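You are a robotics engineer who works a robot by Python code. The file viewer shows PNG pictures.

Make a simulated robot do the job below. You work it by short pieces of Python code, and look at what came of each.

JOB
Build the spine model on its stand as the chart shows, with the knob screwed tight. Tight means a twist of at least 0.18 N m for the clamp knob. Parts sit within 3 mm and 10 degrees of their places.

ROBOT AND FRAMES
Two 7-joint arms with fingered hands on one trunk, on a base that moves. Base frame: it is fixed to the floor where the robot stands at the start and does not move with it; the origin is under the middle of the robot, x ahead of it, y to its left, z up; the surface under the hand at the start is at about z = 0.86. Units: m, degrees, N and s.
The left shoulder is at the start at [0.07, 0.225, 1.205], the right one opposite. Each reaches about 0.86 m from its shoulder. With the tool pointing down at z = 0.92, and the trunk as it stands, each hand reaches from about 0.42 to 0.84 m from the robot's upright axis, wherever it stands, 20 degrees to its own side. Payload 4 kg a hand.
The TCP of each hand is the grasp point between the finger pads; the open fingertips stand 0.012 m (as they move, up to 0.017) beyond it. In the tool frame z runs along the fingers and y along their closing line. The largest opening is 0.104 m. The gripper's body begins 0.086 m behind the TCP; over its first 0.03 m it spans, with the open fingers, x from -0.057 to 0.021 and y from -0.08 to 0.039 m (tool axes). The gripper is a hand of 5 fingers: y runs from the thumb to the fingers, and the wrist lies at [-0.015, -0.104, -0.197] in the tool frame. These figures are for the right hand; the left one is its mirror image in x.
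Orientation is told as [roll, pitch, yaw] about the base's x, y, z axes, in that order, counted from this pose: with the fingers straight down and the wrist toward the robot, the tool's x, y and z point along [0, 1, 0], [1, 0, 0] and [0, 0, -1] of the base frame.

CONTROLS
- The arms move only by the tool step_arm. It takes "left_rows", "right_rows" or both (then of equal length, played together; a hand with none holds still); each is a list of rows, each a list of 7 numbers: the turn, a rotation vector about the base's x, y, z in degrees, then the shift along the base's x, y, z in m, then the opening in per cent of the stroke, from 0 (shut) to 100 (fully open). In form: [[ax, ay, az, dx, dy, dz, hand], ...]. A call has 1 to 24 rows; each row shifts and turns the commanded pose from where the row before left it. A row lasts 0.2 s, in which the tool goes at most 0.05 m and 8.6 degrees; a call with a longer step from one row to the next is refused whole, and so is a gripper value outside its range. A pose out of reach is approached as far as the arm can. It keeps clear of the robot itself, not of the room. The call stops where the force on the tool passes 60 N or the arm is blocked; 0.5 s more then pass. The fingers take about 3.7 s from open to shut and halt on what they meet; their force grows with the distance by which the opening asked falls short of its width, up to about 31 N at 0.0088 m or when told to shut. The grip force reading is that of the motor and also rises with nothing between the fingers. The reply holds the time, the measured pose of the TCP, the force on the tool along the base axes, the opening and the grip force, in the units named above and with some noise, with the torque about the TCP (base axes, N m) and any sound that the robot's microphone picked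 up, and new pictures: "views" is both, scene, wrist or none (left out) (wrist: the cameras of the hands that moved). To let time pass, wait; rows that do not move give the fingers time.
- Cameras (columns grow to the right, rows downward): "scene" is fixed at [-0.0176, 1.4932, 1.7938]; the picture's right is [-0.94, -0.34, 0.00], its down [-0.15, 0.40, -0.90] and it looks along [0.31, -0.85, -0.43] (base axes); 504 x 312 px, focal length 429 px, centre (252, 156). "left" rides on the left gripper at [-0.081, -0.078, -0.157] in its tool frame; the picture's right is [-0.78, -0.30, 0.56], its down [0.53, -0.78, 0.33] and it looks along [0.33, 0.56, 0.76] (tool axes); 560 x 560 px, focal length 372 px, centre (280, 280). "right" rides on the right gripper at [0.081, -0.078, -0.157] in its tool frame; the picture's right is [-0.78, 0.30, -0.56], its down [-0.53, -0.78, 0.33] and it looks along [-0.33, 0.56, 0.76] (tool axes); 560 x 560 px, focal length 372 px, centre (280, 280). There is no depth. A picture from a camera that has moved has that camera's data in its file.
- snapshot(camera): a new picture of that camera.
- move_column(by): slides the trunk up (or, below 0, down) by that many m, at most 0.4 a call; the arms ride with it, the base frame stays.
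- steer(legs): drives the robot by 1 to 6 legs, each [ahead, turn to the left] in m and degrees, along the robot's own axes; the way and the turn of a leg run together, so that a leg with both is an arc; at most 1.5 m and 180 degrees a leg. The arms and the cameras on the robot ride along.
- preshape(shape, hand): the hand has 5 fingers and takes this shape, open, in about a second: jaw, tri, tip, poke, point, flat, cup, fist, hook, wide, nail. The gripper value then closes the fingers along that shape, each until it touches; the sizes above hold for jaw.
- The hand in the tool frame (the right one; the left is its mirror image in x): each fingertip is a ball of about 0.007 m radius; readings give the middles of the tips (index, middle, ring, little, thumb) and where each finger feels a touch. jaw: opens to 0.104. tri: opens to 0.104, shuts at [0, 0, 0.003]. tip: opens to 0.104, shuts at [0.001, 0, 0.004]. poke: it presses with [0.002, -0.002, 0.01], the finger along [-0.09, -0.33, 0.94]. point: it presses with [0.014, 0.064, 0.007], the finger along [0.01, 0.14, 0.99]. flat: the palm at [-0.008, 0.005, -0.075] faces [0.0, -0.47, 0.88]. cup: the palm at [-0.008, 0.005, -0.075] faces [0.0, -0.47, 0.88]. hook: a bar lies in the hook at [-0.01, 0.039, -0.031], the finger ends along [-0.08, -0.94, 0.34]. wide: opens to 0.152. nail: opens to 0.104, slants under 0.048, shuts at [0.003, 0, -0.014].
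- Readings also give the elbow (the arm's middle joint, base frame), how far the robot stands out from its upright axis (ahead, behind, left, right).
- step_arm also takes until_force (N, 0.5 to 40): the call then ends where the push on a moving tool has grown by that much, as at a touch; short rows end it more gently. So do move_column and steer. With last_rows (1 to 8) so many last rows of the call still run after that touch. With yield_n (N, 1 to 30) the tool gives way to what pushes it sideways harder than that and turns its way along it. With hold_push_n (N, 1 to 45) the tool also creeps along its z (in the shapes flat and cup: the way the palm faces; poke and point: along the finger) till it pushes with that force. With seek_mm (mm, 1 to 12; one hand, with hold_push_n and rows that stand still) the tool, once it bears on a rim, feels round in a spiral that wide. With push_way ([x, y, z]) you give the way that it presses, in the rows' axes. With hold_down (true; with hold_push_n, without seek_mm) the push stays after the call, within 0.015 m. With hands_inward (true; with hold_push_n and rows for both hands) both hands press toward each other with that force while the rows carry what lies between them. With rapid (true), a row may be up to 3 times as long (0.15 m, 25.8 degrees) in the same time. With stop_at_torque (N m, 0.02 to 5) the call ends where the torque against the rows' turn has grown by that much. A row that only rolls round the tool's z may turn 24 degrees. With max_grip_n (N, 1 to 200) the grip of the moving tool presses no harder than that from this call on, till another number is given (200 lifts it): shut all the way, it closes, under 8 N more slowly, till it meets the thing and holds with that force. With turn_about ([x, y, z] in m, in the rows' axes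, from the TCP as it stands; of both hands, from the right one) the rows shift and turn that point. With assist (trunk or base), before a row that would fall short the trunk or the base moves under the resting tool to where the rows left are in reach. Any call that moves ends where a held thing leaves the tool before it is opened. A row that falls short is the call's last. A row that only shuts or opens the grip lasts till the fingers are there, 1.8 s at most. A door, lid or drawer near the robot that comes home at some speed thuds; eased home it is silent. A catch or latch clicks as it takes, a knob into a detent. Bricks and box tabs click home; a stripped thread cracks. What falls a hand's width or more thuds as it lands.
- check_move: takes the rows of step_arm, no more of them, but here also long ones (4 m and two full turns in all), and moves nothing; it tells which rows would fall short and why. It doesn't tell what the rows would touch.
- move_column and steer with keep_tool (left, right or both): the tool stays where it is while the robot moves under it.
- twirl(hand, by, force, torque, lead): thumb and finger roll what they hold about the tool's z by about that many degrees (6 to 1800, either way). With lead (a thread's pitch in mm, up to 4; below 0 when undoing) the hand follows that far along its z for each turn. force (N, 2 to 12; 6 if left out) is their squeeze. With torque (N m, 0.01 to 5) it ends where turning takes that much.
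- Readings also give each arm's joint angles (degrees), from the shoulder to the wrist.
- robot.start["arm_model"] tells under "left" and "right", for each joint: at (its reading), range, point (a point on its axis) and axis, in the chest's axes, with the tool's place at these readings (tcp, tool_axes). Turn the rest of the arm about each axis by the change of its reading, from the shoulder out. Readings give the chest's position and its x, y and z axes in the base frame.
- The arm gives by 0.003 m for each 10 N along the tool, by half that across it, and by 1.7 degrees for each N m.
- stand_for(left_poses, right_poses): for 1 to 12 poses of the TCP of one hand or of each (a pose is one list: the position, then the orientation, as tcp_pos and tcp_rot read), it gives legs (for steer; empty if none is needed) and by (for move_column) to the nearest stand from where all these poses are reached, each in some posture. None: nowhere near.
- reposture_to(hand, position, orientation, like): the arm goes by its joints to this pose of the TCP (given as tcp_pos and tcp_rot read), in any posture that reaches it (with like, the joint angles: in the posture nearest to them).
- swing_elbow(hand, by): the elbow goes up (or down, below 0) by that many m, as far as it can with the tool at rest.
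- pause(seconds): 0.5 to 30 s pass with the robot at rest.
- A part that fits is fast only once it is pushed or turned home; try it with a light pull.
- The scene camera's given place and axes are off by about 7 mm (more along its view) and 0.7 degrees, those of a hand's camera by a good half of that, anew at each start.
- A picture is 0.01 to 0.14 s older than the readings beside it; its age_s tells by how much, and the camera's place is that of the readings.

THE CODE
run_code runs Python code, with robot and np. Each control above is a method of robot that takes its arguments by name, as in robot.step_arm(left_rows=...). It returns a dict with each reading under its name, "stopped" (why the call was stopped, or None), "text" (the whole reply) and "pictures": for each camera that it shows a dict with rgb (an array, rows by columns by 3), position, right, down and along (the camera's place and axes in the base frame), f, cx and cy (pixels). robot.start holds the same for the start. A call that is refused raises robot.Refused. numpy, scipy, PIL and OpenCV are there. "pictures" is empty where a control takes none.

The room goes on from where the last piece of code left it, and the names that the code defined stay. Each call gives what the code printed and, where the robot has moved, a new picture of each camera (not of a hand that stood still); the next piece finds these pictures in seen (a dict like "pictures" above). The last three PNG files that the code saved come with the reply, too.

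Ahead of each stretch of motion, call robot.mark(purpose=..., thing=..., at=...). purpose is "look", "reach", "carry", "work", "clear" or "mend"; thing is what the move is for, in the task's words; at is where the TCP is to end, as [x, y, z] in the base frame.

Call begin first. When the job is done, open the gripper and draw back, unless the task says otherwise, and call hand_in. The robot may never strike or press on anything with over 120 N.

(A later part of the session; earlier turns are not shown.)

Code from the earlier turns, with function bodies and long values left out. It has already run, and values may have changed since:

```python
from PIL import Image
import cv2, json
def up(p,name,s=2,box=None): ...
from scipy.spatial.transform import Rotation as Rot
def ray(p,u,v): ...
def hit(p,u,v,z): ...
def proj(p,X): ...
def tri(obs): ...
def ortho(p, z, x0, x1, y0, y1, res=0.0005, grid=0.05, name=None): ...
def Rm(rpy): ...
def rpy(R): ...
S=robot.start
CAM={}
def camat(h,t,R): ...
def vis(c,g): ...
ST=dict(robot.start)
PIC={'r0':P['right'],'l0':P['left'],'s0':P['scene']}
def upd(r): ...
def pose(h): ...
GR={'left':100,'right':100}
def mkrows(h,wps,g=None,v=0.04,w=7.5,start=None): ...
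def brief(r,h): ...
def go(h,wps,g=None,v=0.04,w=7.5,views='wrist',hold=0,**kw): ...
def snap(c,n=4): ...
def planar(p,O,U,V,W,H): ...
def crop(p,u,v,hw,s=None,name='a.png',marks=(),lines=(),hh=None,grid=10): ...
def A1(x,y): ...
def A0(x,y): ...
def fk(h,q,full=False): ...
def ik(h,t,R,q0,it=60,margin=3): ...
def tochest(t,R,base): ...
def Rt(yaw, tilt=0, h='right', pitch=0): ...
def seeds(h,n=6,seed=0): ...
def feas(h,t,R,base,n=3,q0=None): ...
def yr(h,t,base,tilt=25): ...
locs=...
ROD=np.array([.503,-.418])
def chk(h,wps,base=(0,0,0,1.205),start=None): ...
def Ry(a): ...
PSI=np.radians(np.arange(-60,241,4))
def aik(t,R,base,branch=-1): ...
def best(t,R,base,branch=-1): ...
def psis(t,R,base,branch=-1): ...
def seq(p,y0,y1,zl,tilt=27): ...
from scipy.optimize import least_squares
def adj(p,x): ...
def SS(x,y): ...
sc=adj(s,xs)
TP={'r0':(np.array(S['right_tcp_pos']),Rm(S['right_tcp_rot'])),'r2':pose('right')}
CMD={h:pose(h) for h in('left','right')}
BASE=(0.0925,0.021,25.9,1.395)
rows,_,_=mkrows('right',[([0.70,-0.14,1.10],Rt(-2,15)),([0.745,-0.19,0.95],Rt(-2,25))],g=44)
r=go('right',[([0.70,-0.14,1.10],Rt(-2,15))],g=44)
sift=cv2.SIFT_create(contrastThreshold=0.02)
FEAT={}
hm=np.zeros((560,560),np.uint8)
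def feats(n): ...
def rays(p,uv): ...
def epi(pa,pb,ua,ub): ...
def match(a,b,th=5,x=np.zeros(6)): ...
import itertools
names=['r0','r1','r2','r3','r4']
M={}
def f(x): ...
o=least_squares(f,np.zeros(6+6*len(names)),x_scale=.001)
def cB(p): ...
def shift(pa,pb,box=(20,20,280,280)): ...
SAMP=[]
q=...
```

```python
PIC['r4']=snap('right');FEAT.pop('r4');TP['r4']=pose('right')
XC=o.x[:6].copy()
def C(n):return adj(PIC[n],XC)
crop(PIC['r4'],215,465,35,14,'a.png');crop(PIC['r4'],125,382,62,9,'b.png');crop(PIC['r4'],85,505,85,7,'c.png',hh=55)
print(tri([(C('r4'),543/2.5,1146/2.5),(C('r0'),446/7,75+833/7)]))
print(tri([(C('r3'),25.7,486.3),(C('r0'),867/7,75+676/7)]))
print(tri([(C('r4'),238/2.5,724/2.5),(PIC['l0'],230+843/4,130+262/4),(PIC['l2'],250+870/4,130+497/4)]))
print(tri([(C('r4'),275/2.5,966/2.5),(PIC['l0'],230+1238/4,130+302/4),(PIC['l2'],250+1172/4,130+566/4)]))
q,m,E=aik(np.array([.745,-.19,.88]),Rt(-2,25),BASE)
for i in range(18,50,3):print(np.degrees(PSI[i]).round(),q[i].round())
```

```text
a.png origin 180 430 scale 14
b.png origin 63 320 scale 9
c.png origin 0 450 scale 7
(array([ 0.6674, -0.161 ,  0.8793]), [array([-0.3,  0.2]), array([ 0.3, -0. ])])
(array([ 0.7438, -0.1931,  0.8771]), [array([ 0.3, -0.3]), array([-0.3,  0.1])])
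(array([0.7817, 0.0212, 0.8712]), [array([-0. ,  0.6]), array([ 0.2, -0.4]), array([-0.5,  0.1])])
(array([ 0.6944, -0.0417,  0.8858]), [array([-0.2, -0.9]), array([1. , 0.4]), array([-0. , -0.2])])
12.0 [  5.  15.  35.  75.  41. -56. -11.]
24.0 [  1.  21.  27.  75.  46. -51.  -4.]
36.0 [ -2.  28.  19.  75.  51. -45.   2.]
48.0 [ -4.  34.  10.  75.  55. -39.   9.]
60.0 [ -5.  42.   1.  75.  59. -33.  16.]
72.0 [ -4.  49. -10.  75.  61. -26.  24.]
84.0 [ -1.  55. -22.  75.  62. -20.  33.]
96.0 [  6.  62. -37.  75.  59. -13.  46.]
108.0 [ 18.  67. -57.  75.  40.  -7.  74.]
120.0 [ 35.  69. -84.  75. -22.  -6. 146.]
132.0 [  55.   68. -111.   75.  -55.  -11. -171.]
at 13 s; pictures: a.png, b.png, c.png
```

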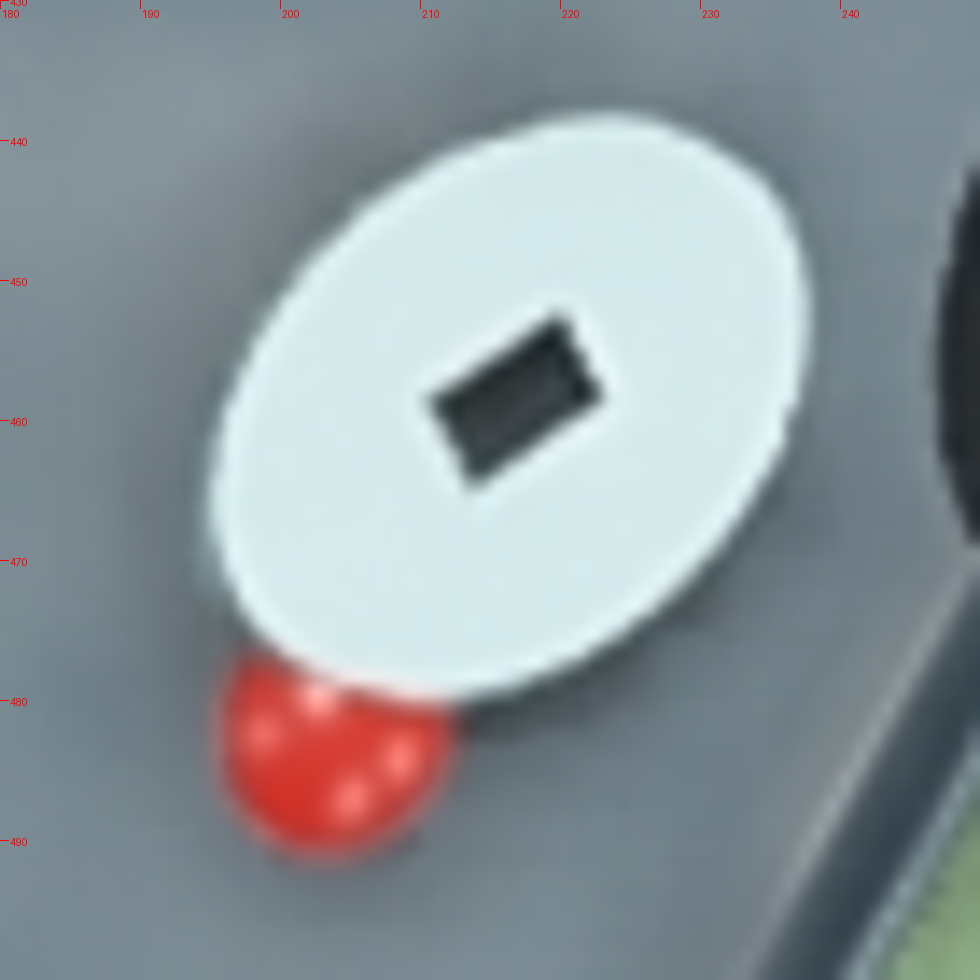

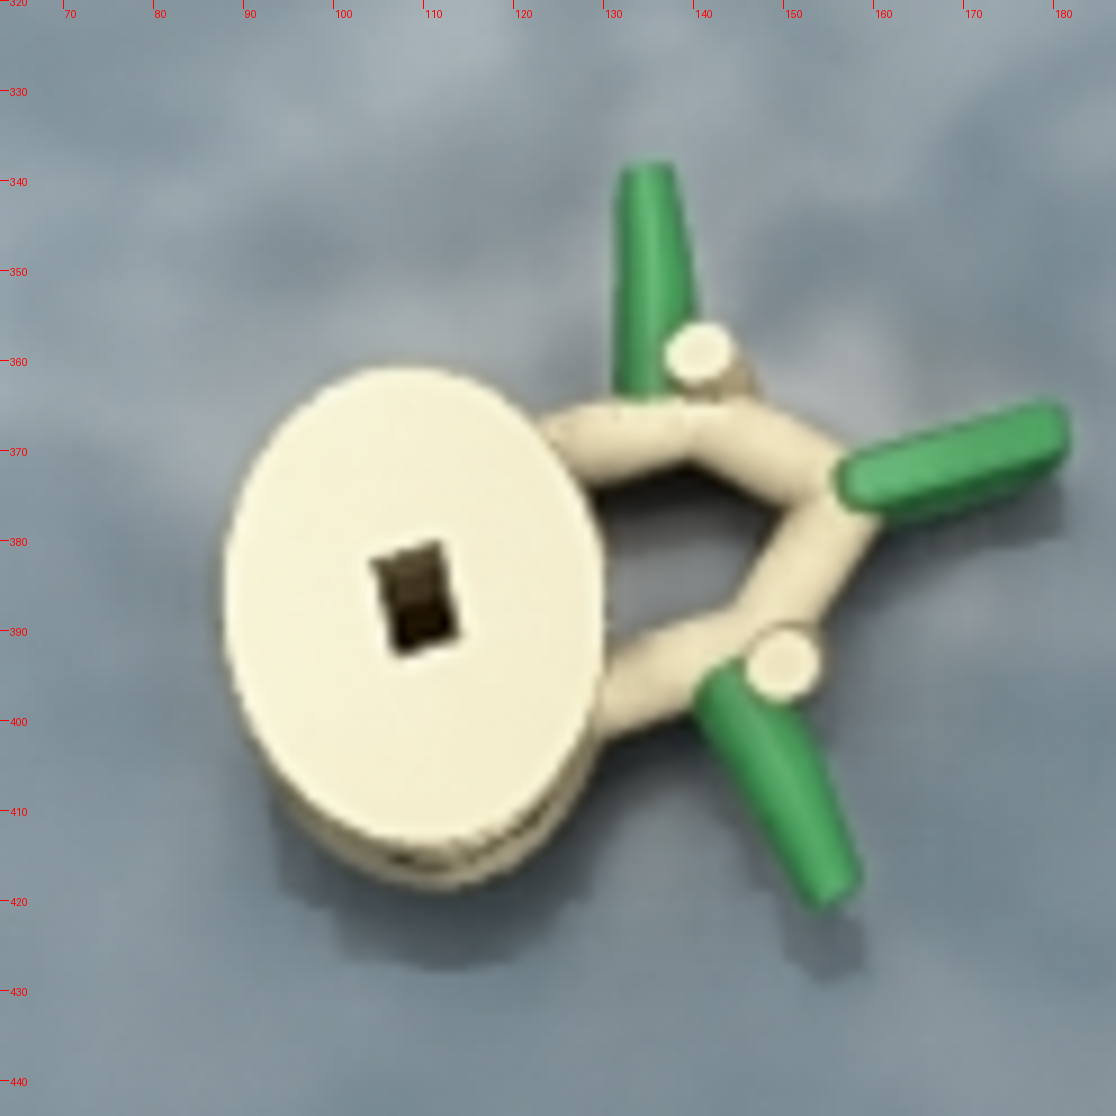

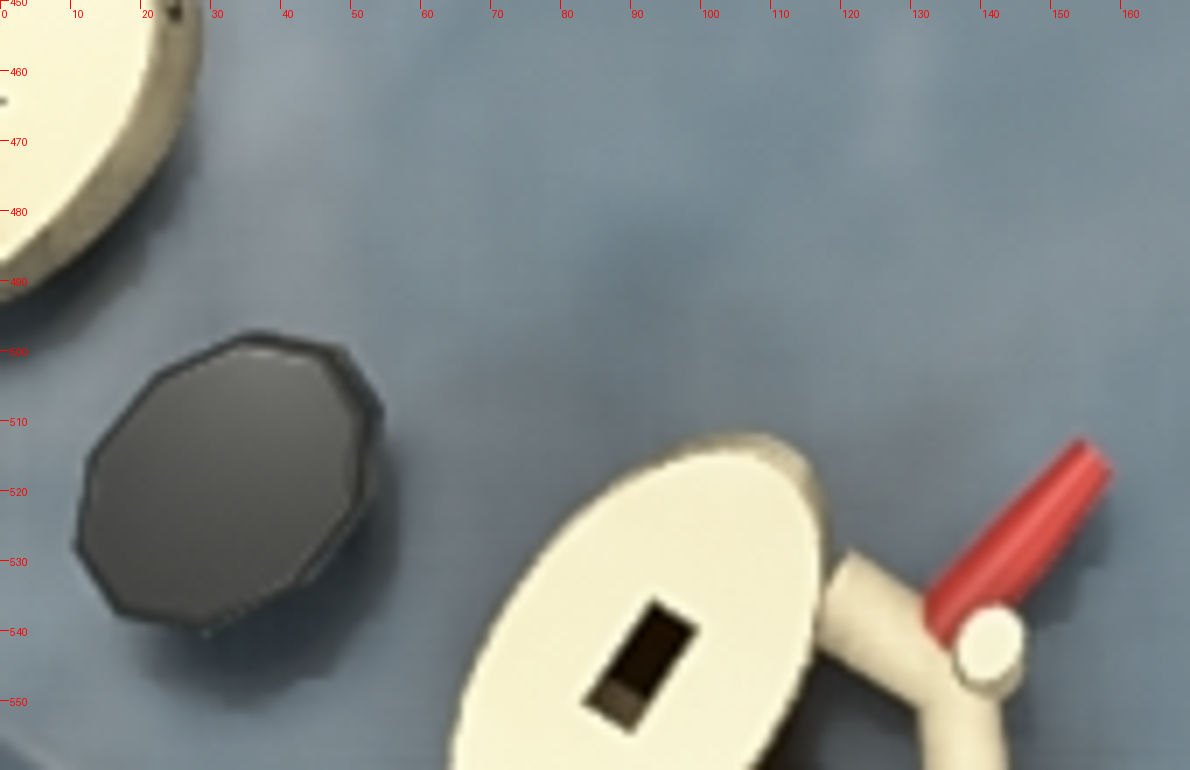

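```python
from scipy.ndimage import map_coordinates,gaussian_filter1d
def Rz(d):return Rot.from_euler('z',d,degrees=True).as_matrix()
def ell(c,R,a,b,n=72,dz=0):
    t=np.linspace(0,2*np.pi,n+1);return np.array(c)+np.stack([a*np.cos(t),b*np.sin(t),0*t+dz],1)@R.T
def rect(c,R,a,b,dz=0):
    return np.array(c)+np.array([[a,b,dz],[-a,b,dz],[-a,-b,dz],[a,-b,dz],[a,b,dz]])@R.T
def blob(p,uv,thr=None,tol=38):
    # outer and inner (slot) edge points of the bright face round uv
    im=p['rgb'].astype('f');K=4;hw=75;u0=int(max(0,uv[0]-hw));v0=int(max(0,uv[1]-hw))
    g=im[v0:v0+2*hw,u0:u0+2*hw,1];G=cv2.resize(g,None,fx=K,fy=K,interpolation=cv2.INTER_CUBIC)
    cu,cv_=int((uv[0]-u0)*K),int((uv[1]-v0)*K)
    loc=G[max(0,cv_-40):cv_+40,max(0,cu-40):cu+40];top=np.percentile(loc,75)
    B=(G>(thr or top-tol)).astype(np.uint8)
    n,L=cv2.connectedComponents(B);l=L[max(0,cv_-40):cv_+40,max(0,cu-40):cu+40];k=np.bincount(l[l>0]).argmax()
    cs,h=cv2.findContours((L==k).astype(np.uint8),cv2.RETR_CCOMP,cv2.CHAIN_APPROX_NONE)
    cs=sorted(cs,key=lambda c:-cv2.contourArea(c));f=lambda c:(c[:,0]+.5)/K+[u0,v0]
    inner=None
    if len(cs)>1:
        B2=(G<top*0.6).astype(np.uint8);m=np.zeros_like(B2);cv2.drawContours(m,[cs[1]],0,1,-1)
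        c2,_=cv2.findContours(B2*m,cv2.RETR_EXTERNAL,cv2.CHAIN_APPROX_NONE)
        inner=f(max(c2,key=cv2.contourArea)) if c2 else f(cs[1])
    return f(cs[0]),inner
def onplane(p,uv,c,R):
    d=rays(p,uv);n=R[:,2];X=p['position']+d*(((c-p['position'])@n)/(d@n))[:,None];return ((X-c)@R)[:,:2]
def eres(q,a,b):
    r=np.sqrt((q[:,0]/a)**2+(q[:,1]/b)**2);g=np.sqrt((q[:,0]/a**2)**2+(q[:,1]/b**2)**2)/r;return (r-1)/g
def rres(q,a,b):return np.maximum(abs(q[:,0])-a,abs(q[:,1])-b)
def fitflat(p,X,z=None,tol=38,ab=(.022,.0165),show=None):
    X=np.array(X,float);z=X[2] if z is None else z
    out,inn=blob(p,proj(p,X),tol=tol);out=out[(out>1.5).all(1)&(out<558.5).all(1)]
    q=onplane(p,inn if inn is not None else out,np.array([0,0,z]),np.eye(3));c=q.mean(0);w,V=np.linalg.eigh(np.cov(q.T));y=np.degrees(np.arctan2(V[1,1],V[0,1]))
    x=[c[0],c[1],y,*ab]
    for fs in(.002,.0006,.0002):
        x=least_squares(lambda x:eres(onplane(p,out,np.r_[x[:2],z],Rz(x[2])),x[3],x[4]),x,loss='cauchy',f_scale=fs,x_scale=[.001,.001,1,.001,.001]).x
    xh=None
    if inn is not None: xh=least_squares(lambda x:rres(onplane(p,inn,np.r_[x[:2],z],Rz(x[2])),x[3],x[4]),[c[0],c[1],y,.005,.003],loss='cauchy',f_scale=.0002,x_scale=[.001,.001,1,.001,.001]).x
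    if show:
        uv=proj(p,np.r_[x[:2],z]);crop(p,*uv,int(np.ptp(out,axis=0).max()*.9),name=show,lines=[proj(p,ell(np.r_[x[:2],z],Rz(x[2]),x[3],x[4]))]+([proj(p,rect(np.r_[xh[:2],z],Rz(xh[2]),xh[3],xh[4]))] if xh is not None else []))
    return x,xh
Z=.876
for n,X in[('r4',[.668,-.161,Z]),('r0',[.668,-.161,Z]),('r0',[.744,-.193,Z]),('r3',[.744,-.193,Z]),('r4',[.78,.02,Z]),('r4',[.694,-.042,Z+.017]),('r4',[.76,.088,Z+.017])]:print(n,*fitflat(C(n),X))
for n in('l0','l2'):
  for k,dz in(('dFar',0),('dL',0),('dM',0),('blue',.017),('yellow',.017),('purple',.017)):print(n,k,*fitflat(PIC[n],np.r_[locs[k][:2],Z+dz]))
p=C('r0');x,_=fitflat(p,[.744,-.193,Z]);a=crop(p,124,173,22,16,None,lines=[proj(p,ell(np.r_[x[:2],Z],Rz(x[2]),x[3],x[4],dz=d)) for d in(0,-.008)])
x,_=fitflat(p,[.668,-.161,Z]);b=crop(p,64,196,24,15,None,lines=[proj(p,ell(np.r_[x[:2],Z],Rz(x[2]),x[3],x[4],dz=d)) for d in(0,-.008)])
def side(ims,name):
    W=Image.new('RGB',(sum(i.width for i in ims),max(i.height for i in ims)));x=0
    for i in ims:W.paste(i,(x,0));x+=i.width
    W.save(name)
side([a,b],'a.png')
p=C('r4');x,_=fitflat(p,[.76,.088,Z+.017]);a=crop(p,35,272,35,10,None,lines=[proj(p,ell(np.r_[x[:2],Z+.017],Rz(x[2]),x[3],x[4],dz=d)) for d in(0,-.026)])
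p=PIC['l0'];x,_=fitflat(p,[.76,.088,Z+.017]);b=crop(p,388,240,40,9,None,lines=[proj(p,ell(np.r_[x[:2],Z+.017],Rz(x[2]),x[3],x[4],dz=d)) for d in(0,-.026)])
side([a,b],'b.png')
```

```text
r4 [  0.6678  -0.1617 139.6184   0.0215   0.016 ] [  0.6678  -0.1616 139.6839   0.005    0.003 ]
r0 [  0.6691  -0.16   138.5933   0.0215   0.0157] [  0.669   -0.16   142.7638   0.0049   0.0028]
r0 [ 0.745  -0.193  85.7146  0.0214  0.0158] [ 0.7451 -0.1932 84.3307  0.0048  0.0026]
r3 [ 0.7434 -0.1938 83.5794  0.0213  0.0158] [ 0.7435 -0.1939 84.2347  0.0048  0.0028]
r4 [ 0.78    0.0199 70.9918  0.0214  0.0159] [ 0.78    0.02   70.1995  0.0049  0.0029]
r4 [   0.6922   -0.0427 -140.5514    0.0243    0.0171] [   0.6921   -0.0428 -141.2336    0.005     0.003 ]
r4 [  0.7587   0.0878 150.2518   0.0253   0.0176] [  0.7587   0.0878 150.6541   0.005    0.0029]
l0 dFar [   0.8337    0.1827 -176.4953    0.0209    0.0156] [   0.8337    0.1827 -177.6479    0.0042    0.0025]
l0 dL [ 0.7303  0.2254 80.1037  0.0209  0.0156] [ 0.7304  0.2255 77.5098  0.0046  0.0024]
l0 dM [ 0.7778  0.0224 71.5523  0.021   0.0155] [ 0.7778  0.0223 71.3033  0.0047  0.0025]
l0 blue [  0.7586   0.0986 208.0982   0.0255   0.0295] [  0.7643   0.1121 153.0614   0.008    0.0057]
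l0 yellow [  0.6685   0.1778 174.0111   0.0226   0.0163] [  0.6686   0.1779 175.9425   0.0045   0.0027]
l0 purple [ -2.8353  -9.5618 160.2228   0.2286  10.2086] [  0.6086   0.0093 160.4842   0.0048   0.0029]
l2 dFar [   0.8351    0.1829 -178.5605    0.0215    0.0159] [   0.835     0.183  -177.4863    0.0039    0.0021]
l2 dL [ 0.7308  0.2258 79.6182  0.0212  0.016 ] [ 0.731   0.2262 75.7895  0.0042  0.0021]
l2 dM [ 0.7786  0.0213 71.451   0.0213  0.0159] [ 0.7786  0.0214 66.8716  0.0045  0.0022]
l2 blue [  0.7604   0.0982 210.8949   0.0265   0.0296] [  0.7666   0.1114 151.6963   0.008    0.0058]
l2 yellow [  0.6662   0.1641 261.9692   0.0317   0.0159] [  0.6686   0.1781 175.359    0.0044   0.0024]
l2 purple [ -1.7527 -11.6291 168.5342   0.2287  11.9169] [  0.6083   0.0082 160.3499   0.0045   0.0027]
at 13 s; pictures: a.png, b.png
```

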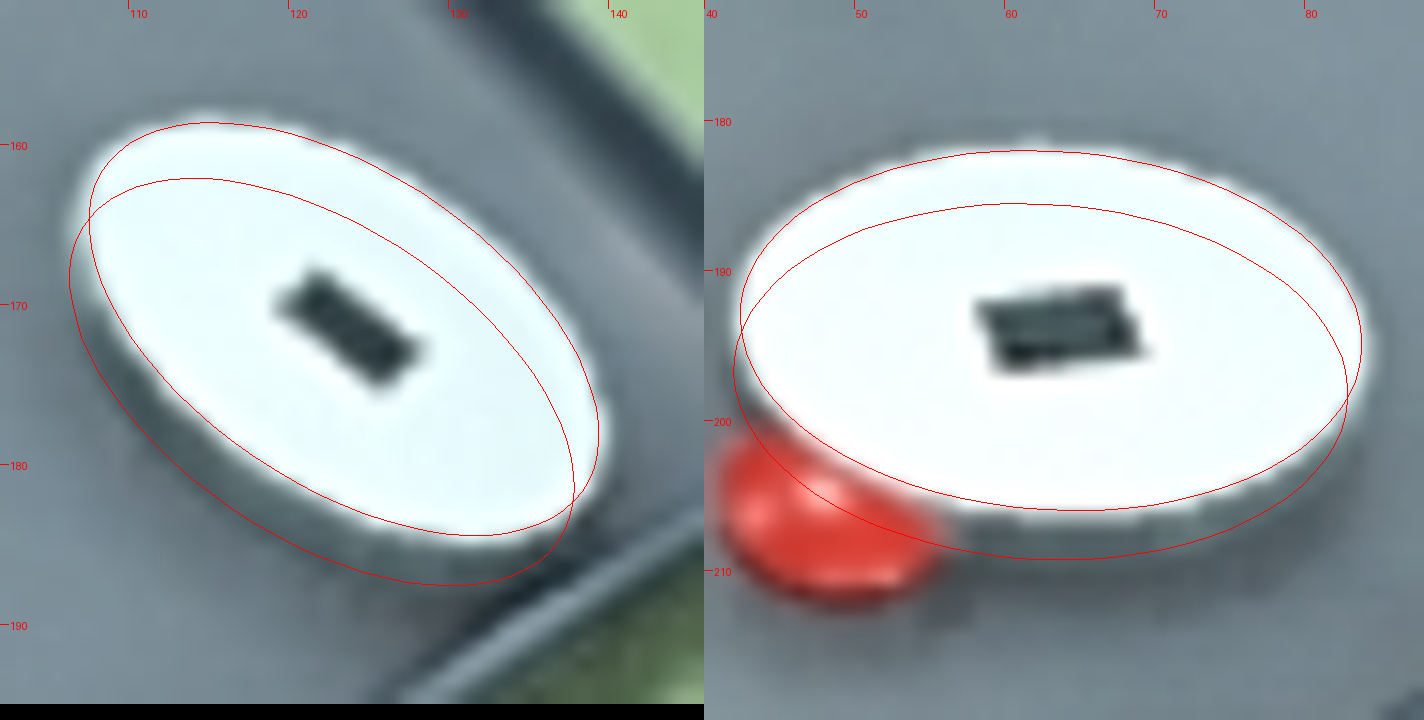

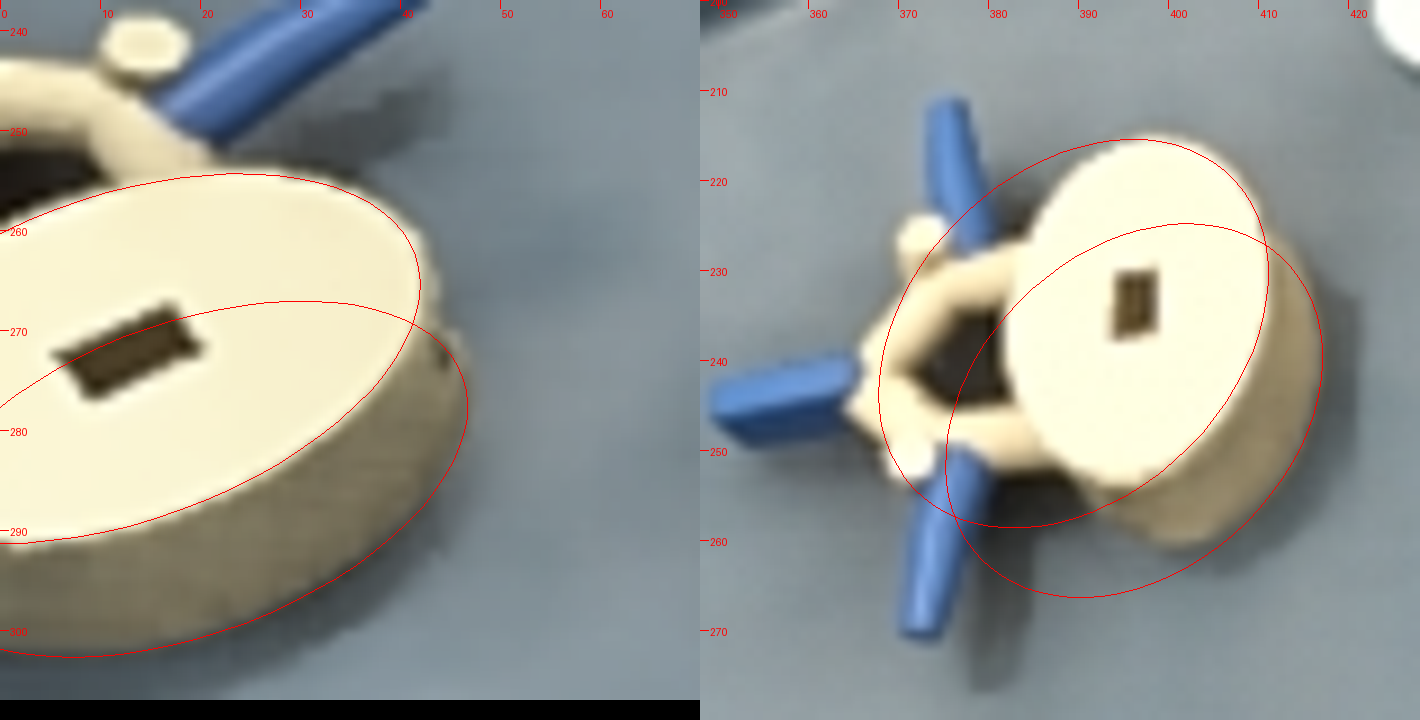

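```python
CAM['right']=(np.array([.081,-.0777,-.1573]),CAM['right'][1]@Rot.from_rotvec([-.01,.125,-.075],degrees=True).as_matrix())
ct=adj(camat('right',np.zeros(3),np.eye(3)),XC)
def hx(u,v,x):
    o,d=ray(ct,u,v);return o+d*(x-o[0])/d[0]
print('mid DIP',hx(328,328,-.002),'mid PIP',hx(342,277,-.002),'ring PIP',hx(374,305,-.019),'idx DIP',hx(320,254,.012),'idx PIP',hx(352,214,.018),'thumb IP',hx(260,446,.011))
tips=np.array(ST['right_fingertips'])
def sph(p,c,r):
    d=c-p['position'];d/=np.linalg.norm(d);a=np.cross(d,[0.3,0.2,1]);a/=np.linalg.norm(a);b=np.cross(d,a)
    return proj(p,ell(c,np.stack([a,b,d],1),r,r))
crop(PIC['r4'],330,340,150,4,'a.png',lines=[sph(ct,t,.007) for t in tips])
crop(PIC['r1'],330,350,150,4,'b.png',lines=[sph(ct,np.array(t),.007) for t in S['right_fingertips']])
t,R=pose('right');crop(PIC['s4'],235,120,25,20,'c.png',marks=proj(sc,t+tips@R.T))
```

```text
mid DIP [-0.002   0.0053 -0.0313] mid PIP [-0.002   0.0346 -0.0316] ring PIP [-0.019   0.026  -0.0387] idx DIP [ 0.012   0.0409 -0.0286] idx PIP [ 0.018   0.046  -0.0559] thumb IP [ 0.011  -0.0512 -0.0281]
a.png origin 180 190 scale 4
b.png origin 180 200 scale 4
c.png origin 210 95 scale 20
at 13 s; pictures: a.png, b.png, c.png
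```

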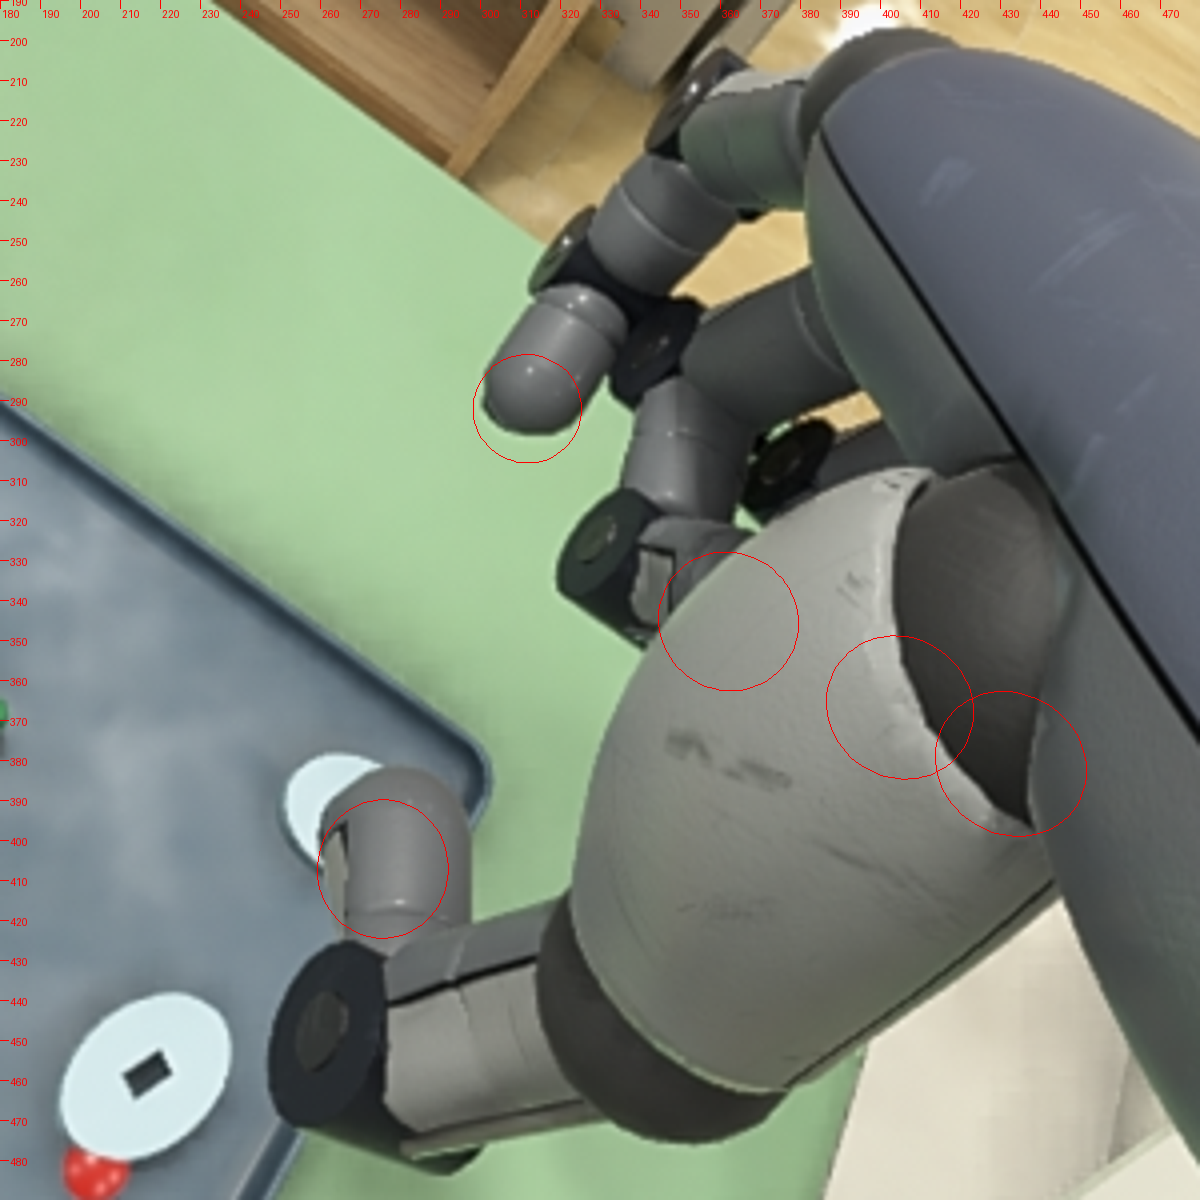

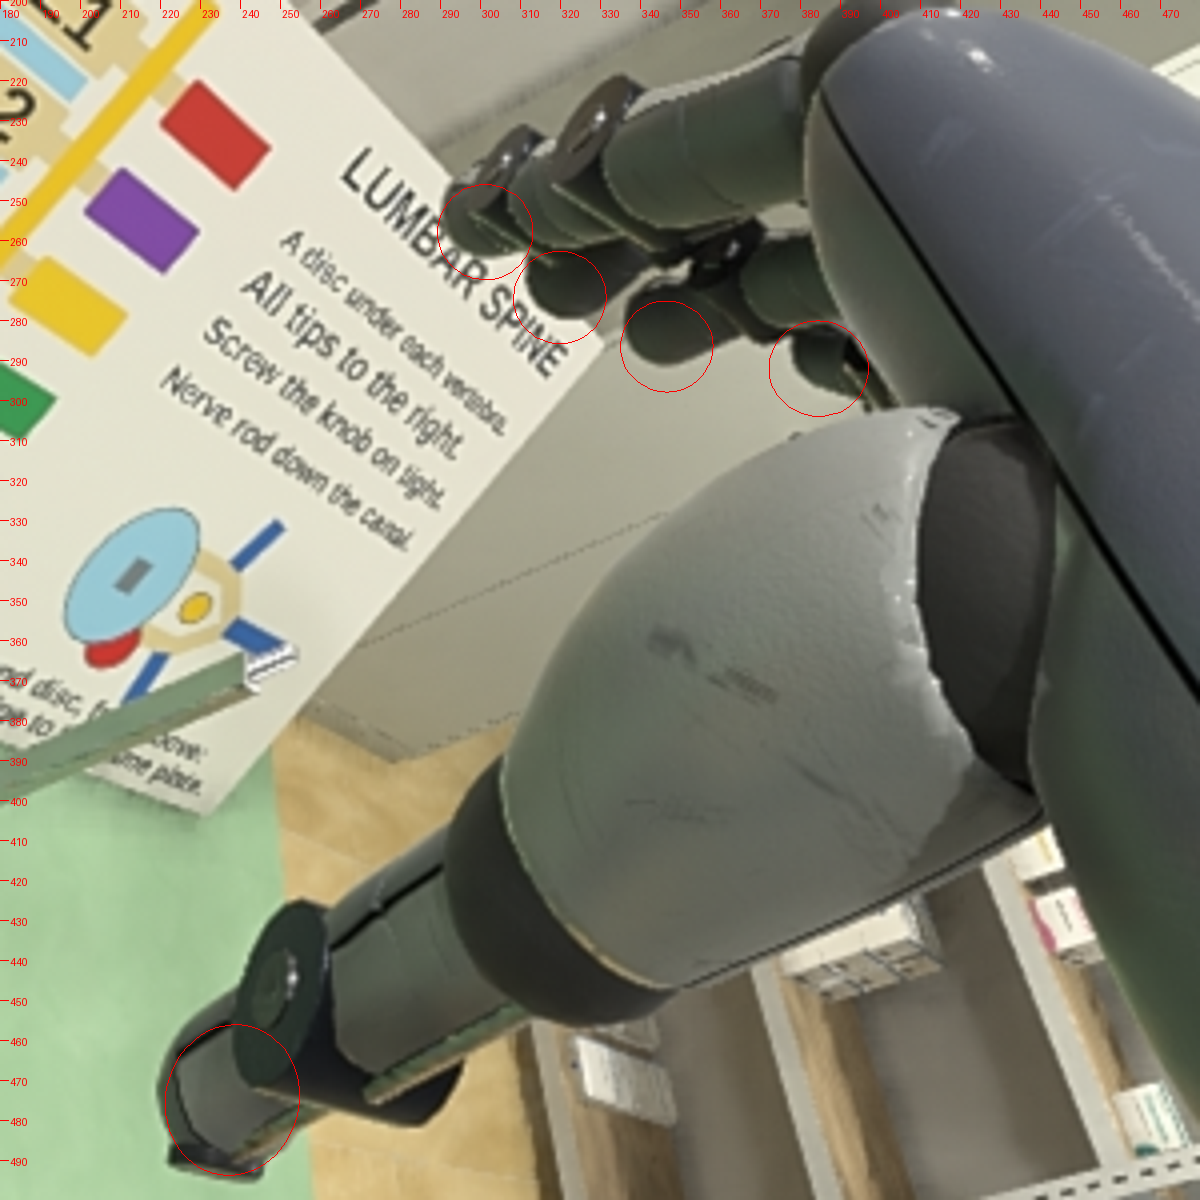

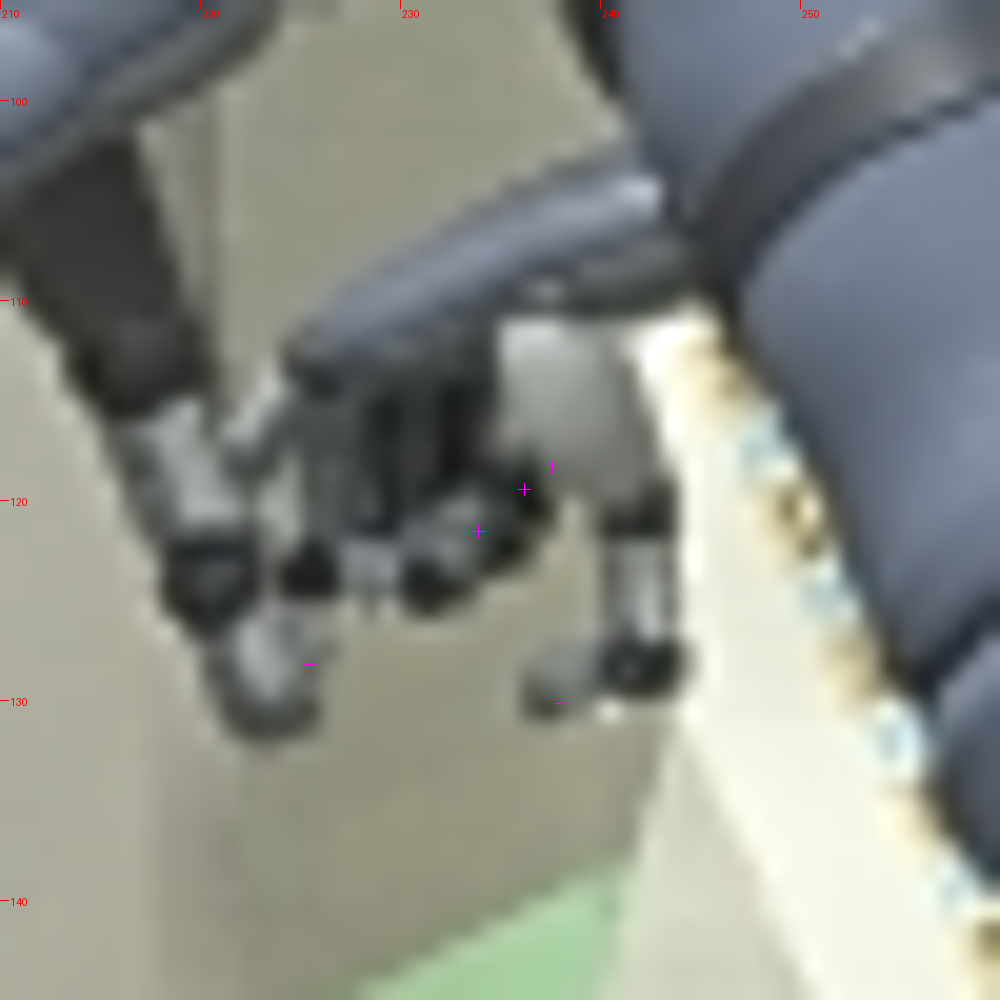

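```python
TIPOBS=[([.0015,.0298,-.0138],(312.5,286.8)),([.0059,.0584,.0025],(301.8,252.8)),([-.0106,.0583,.0045],(321.8,268.3)),([-.0285,.0589,-.0002],(346.6,280.6)),([.0013,-.0315,-.0135],(278.5,401.5)),([-.0001,-.0591,.0021],(238,470))]
def chkw(wps,h='right'):
    t,R=CMD[h];rows=[]
    for w in wps:
        t1,R1=np.array(w[0],float),w[1]
        rows.append([*map(float,Rot.from_matrix(R1@R.T).as_rotvec(degrees=True)),*map(float,t1-t),GR[h]]);t,R=t1,R1
    return robot.check_move(**{h+'_rows':rows})['text'].split(h+' fingertips')[0].strip()
def seq(p,y0,y1,zl,tilt=30):
    p=np.array(p)
    return [(p+[0,0,.06],Rt(y0,tilt)),(p,Rt(y0,tilt)),(p+[0,0,.06],Rt(y0,tilt))]+[(np.r_[p[:2]+(ROD-p[:2])*a,p[2]+.06+(1.15-p[2]-.06)*min(1,a*1.3)],Rt(y0+(y1-y0)*a,tilt)) for a in (.25,.5,.75,1)]+[(np.r_[ROD,1.05],Rt(y1,tilt)),(np.r_[ROD,zl],Rt(y1,tilt))]
for tl in(27,30,35):print(tl,chkw(seq([.744,-.1935,.877],-5,70,.95,tl)))
print(CMD['right'][0],rpy(CMD['right'][1]))
print(tri([(C('r0'),915/2.5,298/2.5),(C('r1'),446/2.5,304/2.5)]),tri([(C('r0'),465/2.5,735/2.5),(C('r1'),13/2.5,800/2.5)]),tri([(C('r0'),970/2.5,1200/2.5),(C('r1'),578/2.5,1008/2.5)]))
```

```text
27 right hand would fall short: row 1, 2, 3, 4 (row 1: joint 1, 7 at its end (1 is at the shoulder); short by 0.054 m and 4.0 degrees; another posture of the arm reaches the last pose; with assist the robot looks for a place from which the rows are in reach)
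30 right hand would fall short: row 1, 2, 3, 4 (row 1: joint 1, 7 at its end (1 is at the shoulder); short by 0.058 m and 5.0 degrees; another posture of the arm reaches the last pose; with assist the robot looks for a place from which the rows are in reach)
35 right hand would fall short: row 1, 2, 3, 4 (row 1: joint 1, 7 at its end (1 is at the shoulder); short by 0.065 m and 7.0 degrees; another posture of the arm reaches the last pose; with assist the robot looks for a place from which the rows are in reach)
[ 0.7  -0.14  1.1 ] [15.  0. -2.]
(array([ 0.7891, -0.3746,  1.1274]), [array([-0.7,  1.1]), array([ 0.4, -1. ])]) (array([ 0.6462, -0.3435,  0.8623]), [array([-0.1,  0.1]), array([ 0.1, -0.2])]) (array([ 0.5534, -0.7629,  0.8563]), [array([-0.,  0.]), array([-0.,  0.])])
at 13 s; pictures: scene
```

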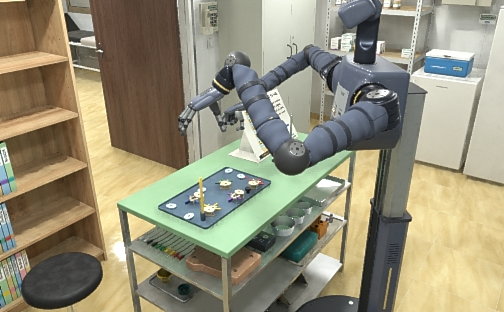

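```python
BL,BR,TL=np.array([.646,-.3435,.862]),np.array([.553,-.762,.862]),np.array([.789,-.375,1.127])
def toworld(x):return np.asarray(x)@Rz(BASE[2]).T+[BASE[0],BASE[1],BASE[3]]
BASE=(0.0945,0.021,25.9,1.3945)
OBST={'rod':np.array([[*ROD,z] for z in np.linspace(.94,1.125,20)]),'chart':np.array([BL+(BR-BL)*a+(TL-BL)*b for a in np.linspace(0,1,25) for b in np.linspace(0,1,20)]),'nerve':np.array([[.672,.222,z] for z in np.linspace(.87,1.06,20)])}
def segd(Pts,a,b):
    d=b-a;s=((Pts-a)@d/(d@d)).clip(0,1);return np.linalg.norm(Pts-a-s[:,None]*d,axis=1).min()
def clear(q):
    T,RR,ax,pt=fk('right',q,True);S_,E,W=toworld(pt[1]),toworld(pt[3]),toworld(pt[5]);H=toworld(T+RR@[-.015,-.065,-.145]);Cm=toworld(T+RR@[.081,-.078,-.157])
    return {k:round(min(segd(v,S_,E)-.05,segd(v,E,W)-.04,segd(v,W,H)-.04),3) for k,v in OBST.items()}|{'cam':round(min(segd(v,H,Cm)-.02 for v in OBST.values()),3)}
for nm,t,y in[('dA',[.744,-.1935,.877],-5),('hern',[.668,-.161,.877],50),('red',[.595,-.125,.89],-25),('green',[.692,-.043,.89],39)]:
    q,m,E=aik(np.array(t),Rt(y,28),BASE);print(nm)
    for i in range(15,41,4):print('  ',np.degrees(PSI[i]).round(),q[i].round(),toworld(E[i]).round(3),clear(q[i]))
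def track(q,wps,start,n=12,show=True):
    t,R=start;q=np.array(q,float)
    for w in wps:
        t1,R1=np.array(w[0],float),w[1];rv=Rot.from_matrix(R1@R.T).as_rotvec();cl=[]
        for a in np.linspace(0,1,n+1)[1:]:
            q,ok=ik('right',*tochest(t+(t1-t)*a,Rot.from_rotvec(rv*a).as_matrix()@R,BASE),q,margin=1);cl.append(clear(q))
        if show:print(t1.round(3),ok,q.round(),{k:float(min(c[k] for c in cl)) for k in cl[0]})
        t,R=t1,R1
    return q
track([-17.9,145,39,131.4,74.8,-88,97.5],[CMD['right']],TP['r3']);print(ST['right_joint angles'])
```

```text
dA
   0.0 [  9.   9.  46.  75.  37. -59. -17.] [ 0.341 -0.183  1.077] {'rod': np.float64(0.125), 'chart': np.float64(0.057), 'nerve': np.float64(0.451), 'cam': np.float64(0.077)}
   16.0 [  3.  16.  34.  75.  45. -53.  -8.] [ 0.328 -0.23   1.082] {'rod': np.float64(0.111), 'chart': np.float64(0.057), 'nerve': np.float64(0.451), 'cam': np.float64(0.077)}
   32.0 [ -2.  25.  23.  75.  51. -45.   1.] [ 0.325 -0.278  1.097] {'rod': np.float64(0.093), 'chart': np.float64(0.057), 'nerve': np.float64(0.451), 'cam': np.float64(0.077)}
   48.0 [ -5.  34.  11.  75.  57. -37.  10.] [ 0.332 -0.321  1.121] {'rod': np.float64(0.074), 'chart': np.float64(0.057), 'nerve': np.float64(0.451), 'cam': np.float64(0.077)}
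   64.0 [ -6.  43.  -1.  75.  62. -29.  19.] [ 0.347 -0.356  1.152] {'rod': np.float64(0.056), 'chart': np.float64(0.057), 'nerve': np.float64(0.451), 'cam': np.float64(0.077)}
   80.0 [ -4.  52. -15.  75.  64. -20.  31.] [ 0.371 -0.382  1.188] {'rod': np.float64(0.038), 'chart': np.float64(0.057), 'nerve': np.float64(0.451), 'cam': np.float64(0.077)}
   96.0 [  3.  61. -34.  75.  58. -11.  49.] [ 0.401 -0.395  1.225] {'rod': np.float64(0.032), 'chart': np.float64(0.057), 'nerve': np.float64(0.451), 'cam': np.float64(0.077)}
hern
   0.0 [ 17.  17.  44.  60.  44. -94. -62.] [ 0.395 -0.203  1.1  ] {'rod': np.float64(0.125), 'chart': np.float64(0.036), 'nerve': np.float64(0.445), 'cam': np.float64(0.079)}
   16.0 [ 12.  23.  31.  60.  58. -88. -57.] [ 0.385 -0.241  1.104] {'rod': np.float64(0.106), 'chart': np.float64(0.036), 'nerve': np.float64(0.445), 'cam': np.float64(0.078)}
   32.0 [  8.  30.  19.  60.  71. -80. -53.] [ 0.382 -0.278  1.117] {'rod': np.float64(0.087), 'chart': np.float64(0.036), 'nerve': np.float64(0.445), 'cam': np.float64(0.078)}
   48.0 [  6.  37.   6.  60.  84. -72. -51.] [ 0.386 -0.312  1.137] {'rod': np.float64(0.067), 'chart': np.float64(0.036), 'nerve': np.float64(0.445), 'cam': np.float64(0.078)}
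   64.0 [  6.  45.  -8.  60.  98. -64. -52.] [ 0.397 -0.34   1.163] {'rod': np.float64(0.049), 'chart': np.float64(0.036), 'nerve': np.float64(0.445), 'cam': np.float64(0.078)}
   80.0 [  9.  53. -24.  60. 113. -56. -54.] [ 0.414 -0.359  1.193] {'rod': np.float64(0.038), 'chart': np.float64(0.036), 'nerve': np.float64(0.445), 'cam': np.float64(0.078)}
   96.0 [ 17.  59. -45.  60. 130. -49. -60.] [ 0.436 -0.369  1.224] {'rod': np.float64(0.041), 'chart': np.float64(0.036), 'nerve': np.float64(0.445), 'cam': np.float64(0.078)}
red
   0.0 [-19. -12.  31. 112.  14. -46.  21.] [ 0.149 -0.137  1.082] {'rod': np.float64(0.205), 'chart': np.float64(0.226), 'nerve': np.float64(0.388), 'cam': np.float64(0.227)}
   16.0 [-25.  -1.  21. 112.   9. -43.  40.] [ 0.148 -0.207  1.087] {'rod': np.float64(0.205), 'chart': np.float64(0.226), 'nerve': np.float64(0.388), 'cam': np.float64(0.227)}
   32.0 [-28.  12.  12. 112.   2. -42.  61.] [ 0.164 -0.274  1.102] {'rod': np.float64(0.204), 'chart': np.float64(0.226), 'nerve': np.float64(0.388), 'cam': np.float64(0.227)}
   48.0 [-30.  24.   3. 112.  -4. -42.  81.] [ 0.196 -0.333  1.125] {'rod': np.float64(0.191), 'chart': np.float64(0.226), 'nerve': np.float64(0.388), 'cam': np.float64(0.227)}
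   64.0 [-30.  37.  -7. 112. -11. -44. 101.] [ 0.24  -0.378  1.155] {'rod': np.float64(0.169), 'chart': np.float64(0.226), 'nerve': np.float64(0.388), 'cam': np.float64(0.227)}
   80.0 [-25.  50. -20. 112. -15. -47. 120.] [ 0.294 -0.407  1.189] {'rod': np.float64(0.137), 'chart': np.float64(0.226), 'nerve': np.float64(0.388), 'cam': np.float64(0.227)}
   96.0 [-15.  61. -38. 112. -18. -51. 137.] [ 0.354 -0.417  1.225] {'rod': np.float64(0.107), 'chart': np.float64(0.226), 'nerve': np.float64(0.388), 'cam': np.float64(0.227)}
green
   0.0 [ 14.   9.  30.  72.  44. -79. -40.] [ 0.369 -0.162  1.084] {'rod': np.float64(0.203), 'chart': np.float64(0.143), 'nerve': np.float64(0.33), 'cam': np.float64(0.194)}
   16.0 [ 11.  17.  18.  72.  56. -72. -33.] [ 0.369 -0.209  1.09 ] {'rod': np.float64(0.177), 'chart': np.float64(0.143), 'nerve': np.float64(0.33), 'cam': np.float64(0.194)}
   32.0 [  9.  26.   5.  72.  67. -64. -28.] [ 0.377 -0.254  1.105] {'rod': np.float64(0.147), 'chart': np.float64(0.143), 'nerve': np.float64(0.33), 'cam': np.float64(0.193)}
   48.0 [  9.  35.  -8.  72.  78. -54. -25.] [ 0.393 -0.292  1.129] {'rod': np.float64(0.116), 'chart': np.float64(0.143), 'nerve': np.float64(0.33), 'cam': np.float64(0.193)}
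   64.0 [ 12.  44. -23.  72.  89. -45. -23.] [ 0.415 -0.321  1.16 ] {'rod': np.float64(0.086), 'chart': np.float64(0.143), 'nerve': np.float64(0.33), 'cam': np.float64(0.193)}
   80.0 [ 19.  51. -42.  72. 103. -35. -25.] [ 0.441 -0.338  1.195] {'rod': np.float64(0.073), 'chart': np.float64(0.142), 'nerve': np.float64(0.33), 'cam': np.float64(0.193)}
   96.0 [ 32.  57. -65.  72. 123. -26. -33.] [ 0.471 -0.342  1.232] {'rod': np.float64(0.085), 'chart': np.float64(0.141), 'nerve': np.float64(0.33), 'cam': np.float64(0.193)}
[ 0.7  -0.14  1.1 ] True [-29.  93.   6. 119.  43. -43.  87.] {'rod': 0.202, 'chart': 0.226, 'nerve': 0.406, 'cam': 0.246}
[-35.3, 92.5, 13.2, 119.7, 43.2, -44.7, 86.7]
at 13 s; pictures: none, as the robot has not moved
```

```python
r=upd(robot.swing_elbow(hand='right',by=-0.15));print(r['stopped'],r['right_elbow'],r['right_joint angles'])
r=upd(robot.preshape(shape='tip',hand='right'));brief(r,'right')
TILT=29
ok=chkw(seq([.744,-.1935,.877],-5,70,.95,TILT));print(ok)
track(ST['right_joint angles'],seq([.744,-.1935,.877],-5,70,.95,TILT),CMD['right'])
NP=[5]
def look(wait=0.5,n=3):
    if wait: upd(robot.pause(seconds=wait))
    k='r%d'%NP[0];NP[0]+=1;PIC[k]=snap('right',n);TP[k]=pose('right');PIC[k]['tips']=np.array(ST['right_fingertips']);PIC[k]['cmd']=CMD['right']
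    t,R=ctcp(k);print(k,'tcp read',TP[k][0],'by camera',t,rpy(R),'cmd',CMD['right'][0],rpy(CMD['right'][1]),'F',ST.get('right_mean force'));return k
def ctcp(k):
    p=PIC[k];c,A=CAM['right'];R=Rot.from_matrix(cB(p)@A.T).as_matrix();return p['position']-R@c,R
if ok.startswith('every'):
    r=go('right',[([.742,-.1925,.935],Rt(-5,TILT))],g=50,views='none');k=look();up(PIC[k],'a.png',2.5)
```

```text
None [0.4239, -0.4352, 1.3998] [-35.4, 92.3, 13.7, 119.9, 43.5, -45.1, 86.5]
t 14.7 stopped None {'tcp_pos': [0.7004, -0.1369, 1.1018], 'tcp_rot': [14.9, -0.1, -2.3], 'force': [-0.6, 0.1, -0.5], 'torque': [-0.02, 0.02, -0.04], 'grip_width': 0.0935, 'gripper_force': 0.1, 'shape': 'tip', 'fingertips': [[0.0006, 0.0572, 0.0031], [-0.0094, -0.0031, -0.0472], [-0.0255, -0.0062, -0.056], [-0.037, -0.0074, -0.0604], [0.0016, -0.0579, 0.0025]], 'joint angles': [-35.5, 92.5, 13.6, 119.9, 43.4, -44.9, 86.6]} {}
right hand would fall short: row 1, 2, 3, 4 (row 1: joint 1, 7 at its end (1 is at the shoulder); short by 0.054 m and 5.0 degrees; another posture of the arm reaches the last pose; with assist the robot looks for a place from which the rows are in reach)
[ 0.744 -0.194  0.937] False [-65. 109.   8.  97. -22. -16. 171.] {'rod': 0.131, 'chart': 0.106, 'nerve': 0.41, 'cam': 0.126}
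[ 0.744 -0.194  0.877] False [-65.  97.  11.  92. -35.  -7. 171.] {'rod': 0.076, 'chart': 0.075, 'nerve': 0.452, 'cam': 0.095}
[ 0.744 -0.194  0.937] False [-65. 109.   8.  97. -22. -16. 171.] {'rod': 0.078, 'chart': 0.075, 'nerve': 0.451, 'cam': 0.095}
[ 0.684 -0.25   1.006] True [-49. 111. -20.  91.  67.  30.  69.] {'rod': 0.081, 'chart': 0.077, 'nerve': 0.456, 'cam': 0.097}
[ 0.624 -0.306  1.075] True [-38. 122. -46.  90.  54.  56.  71.] {'rod': 0.08, 'chart': 0.096, 'nerve': 0.539, 'cam': 0.109}
[ 0.563 -0.362  1.145] True [-33. 128. -61.  86.  41.  77.  65.] {'rod': 0.092, 'chart': 0.14, 'nerve': 0.601, 'cam': 0.111}
[ 0.503 -0.418  1.15 ] True [-33. 125. -66.  80.  28.  86.  51.] {'rod': 0.13, 'chart': 0.185, 'nerve': 0.601, 'cam': 0.15}
[ 0.503 -0.418  1.05 ] True [-43. 111. -50.  72.  22.  78.  54.] {'rod': 0.075, 'chart': 0.152, 'nerve': 0.601, 'cam': 0.09}
[ 0.503 -0.418  0.95 ] True [-41.  80. -12.  57. -25.  77.  77.] {'rod': 0.066, 'chart': 0.103, 'nerve': 0.601, 'cam': 0.058}
at 15 s; pictures: scene, right
```

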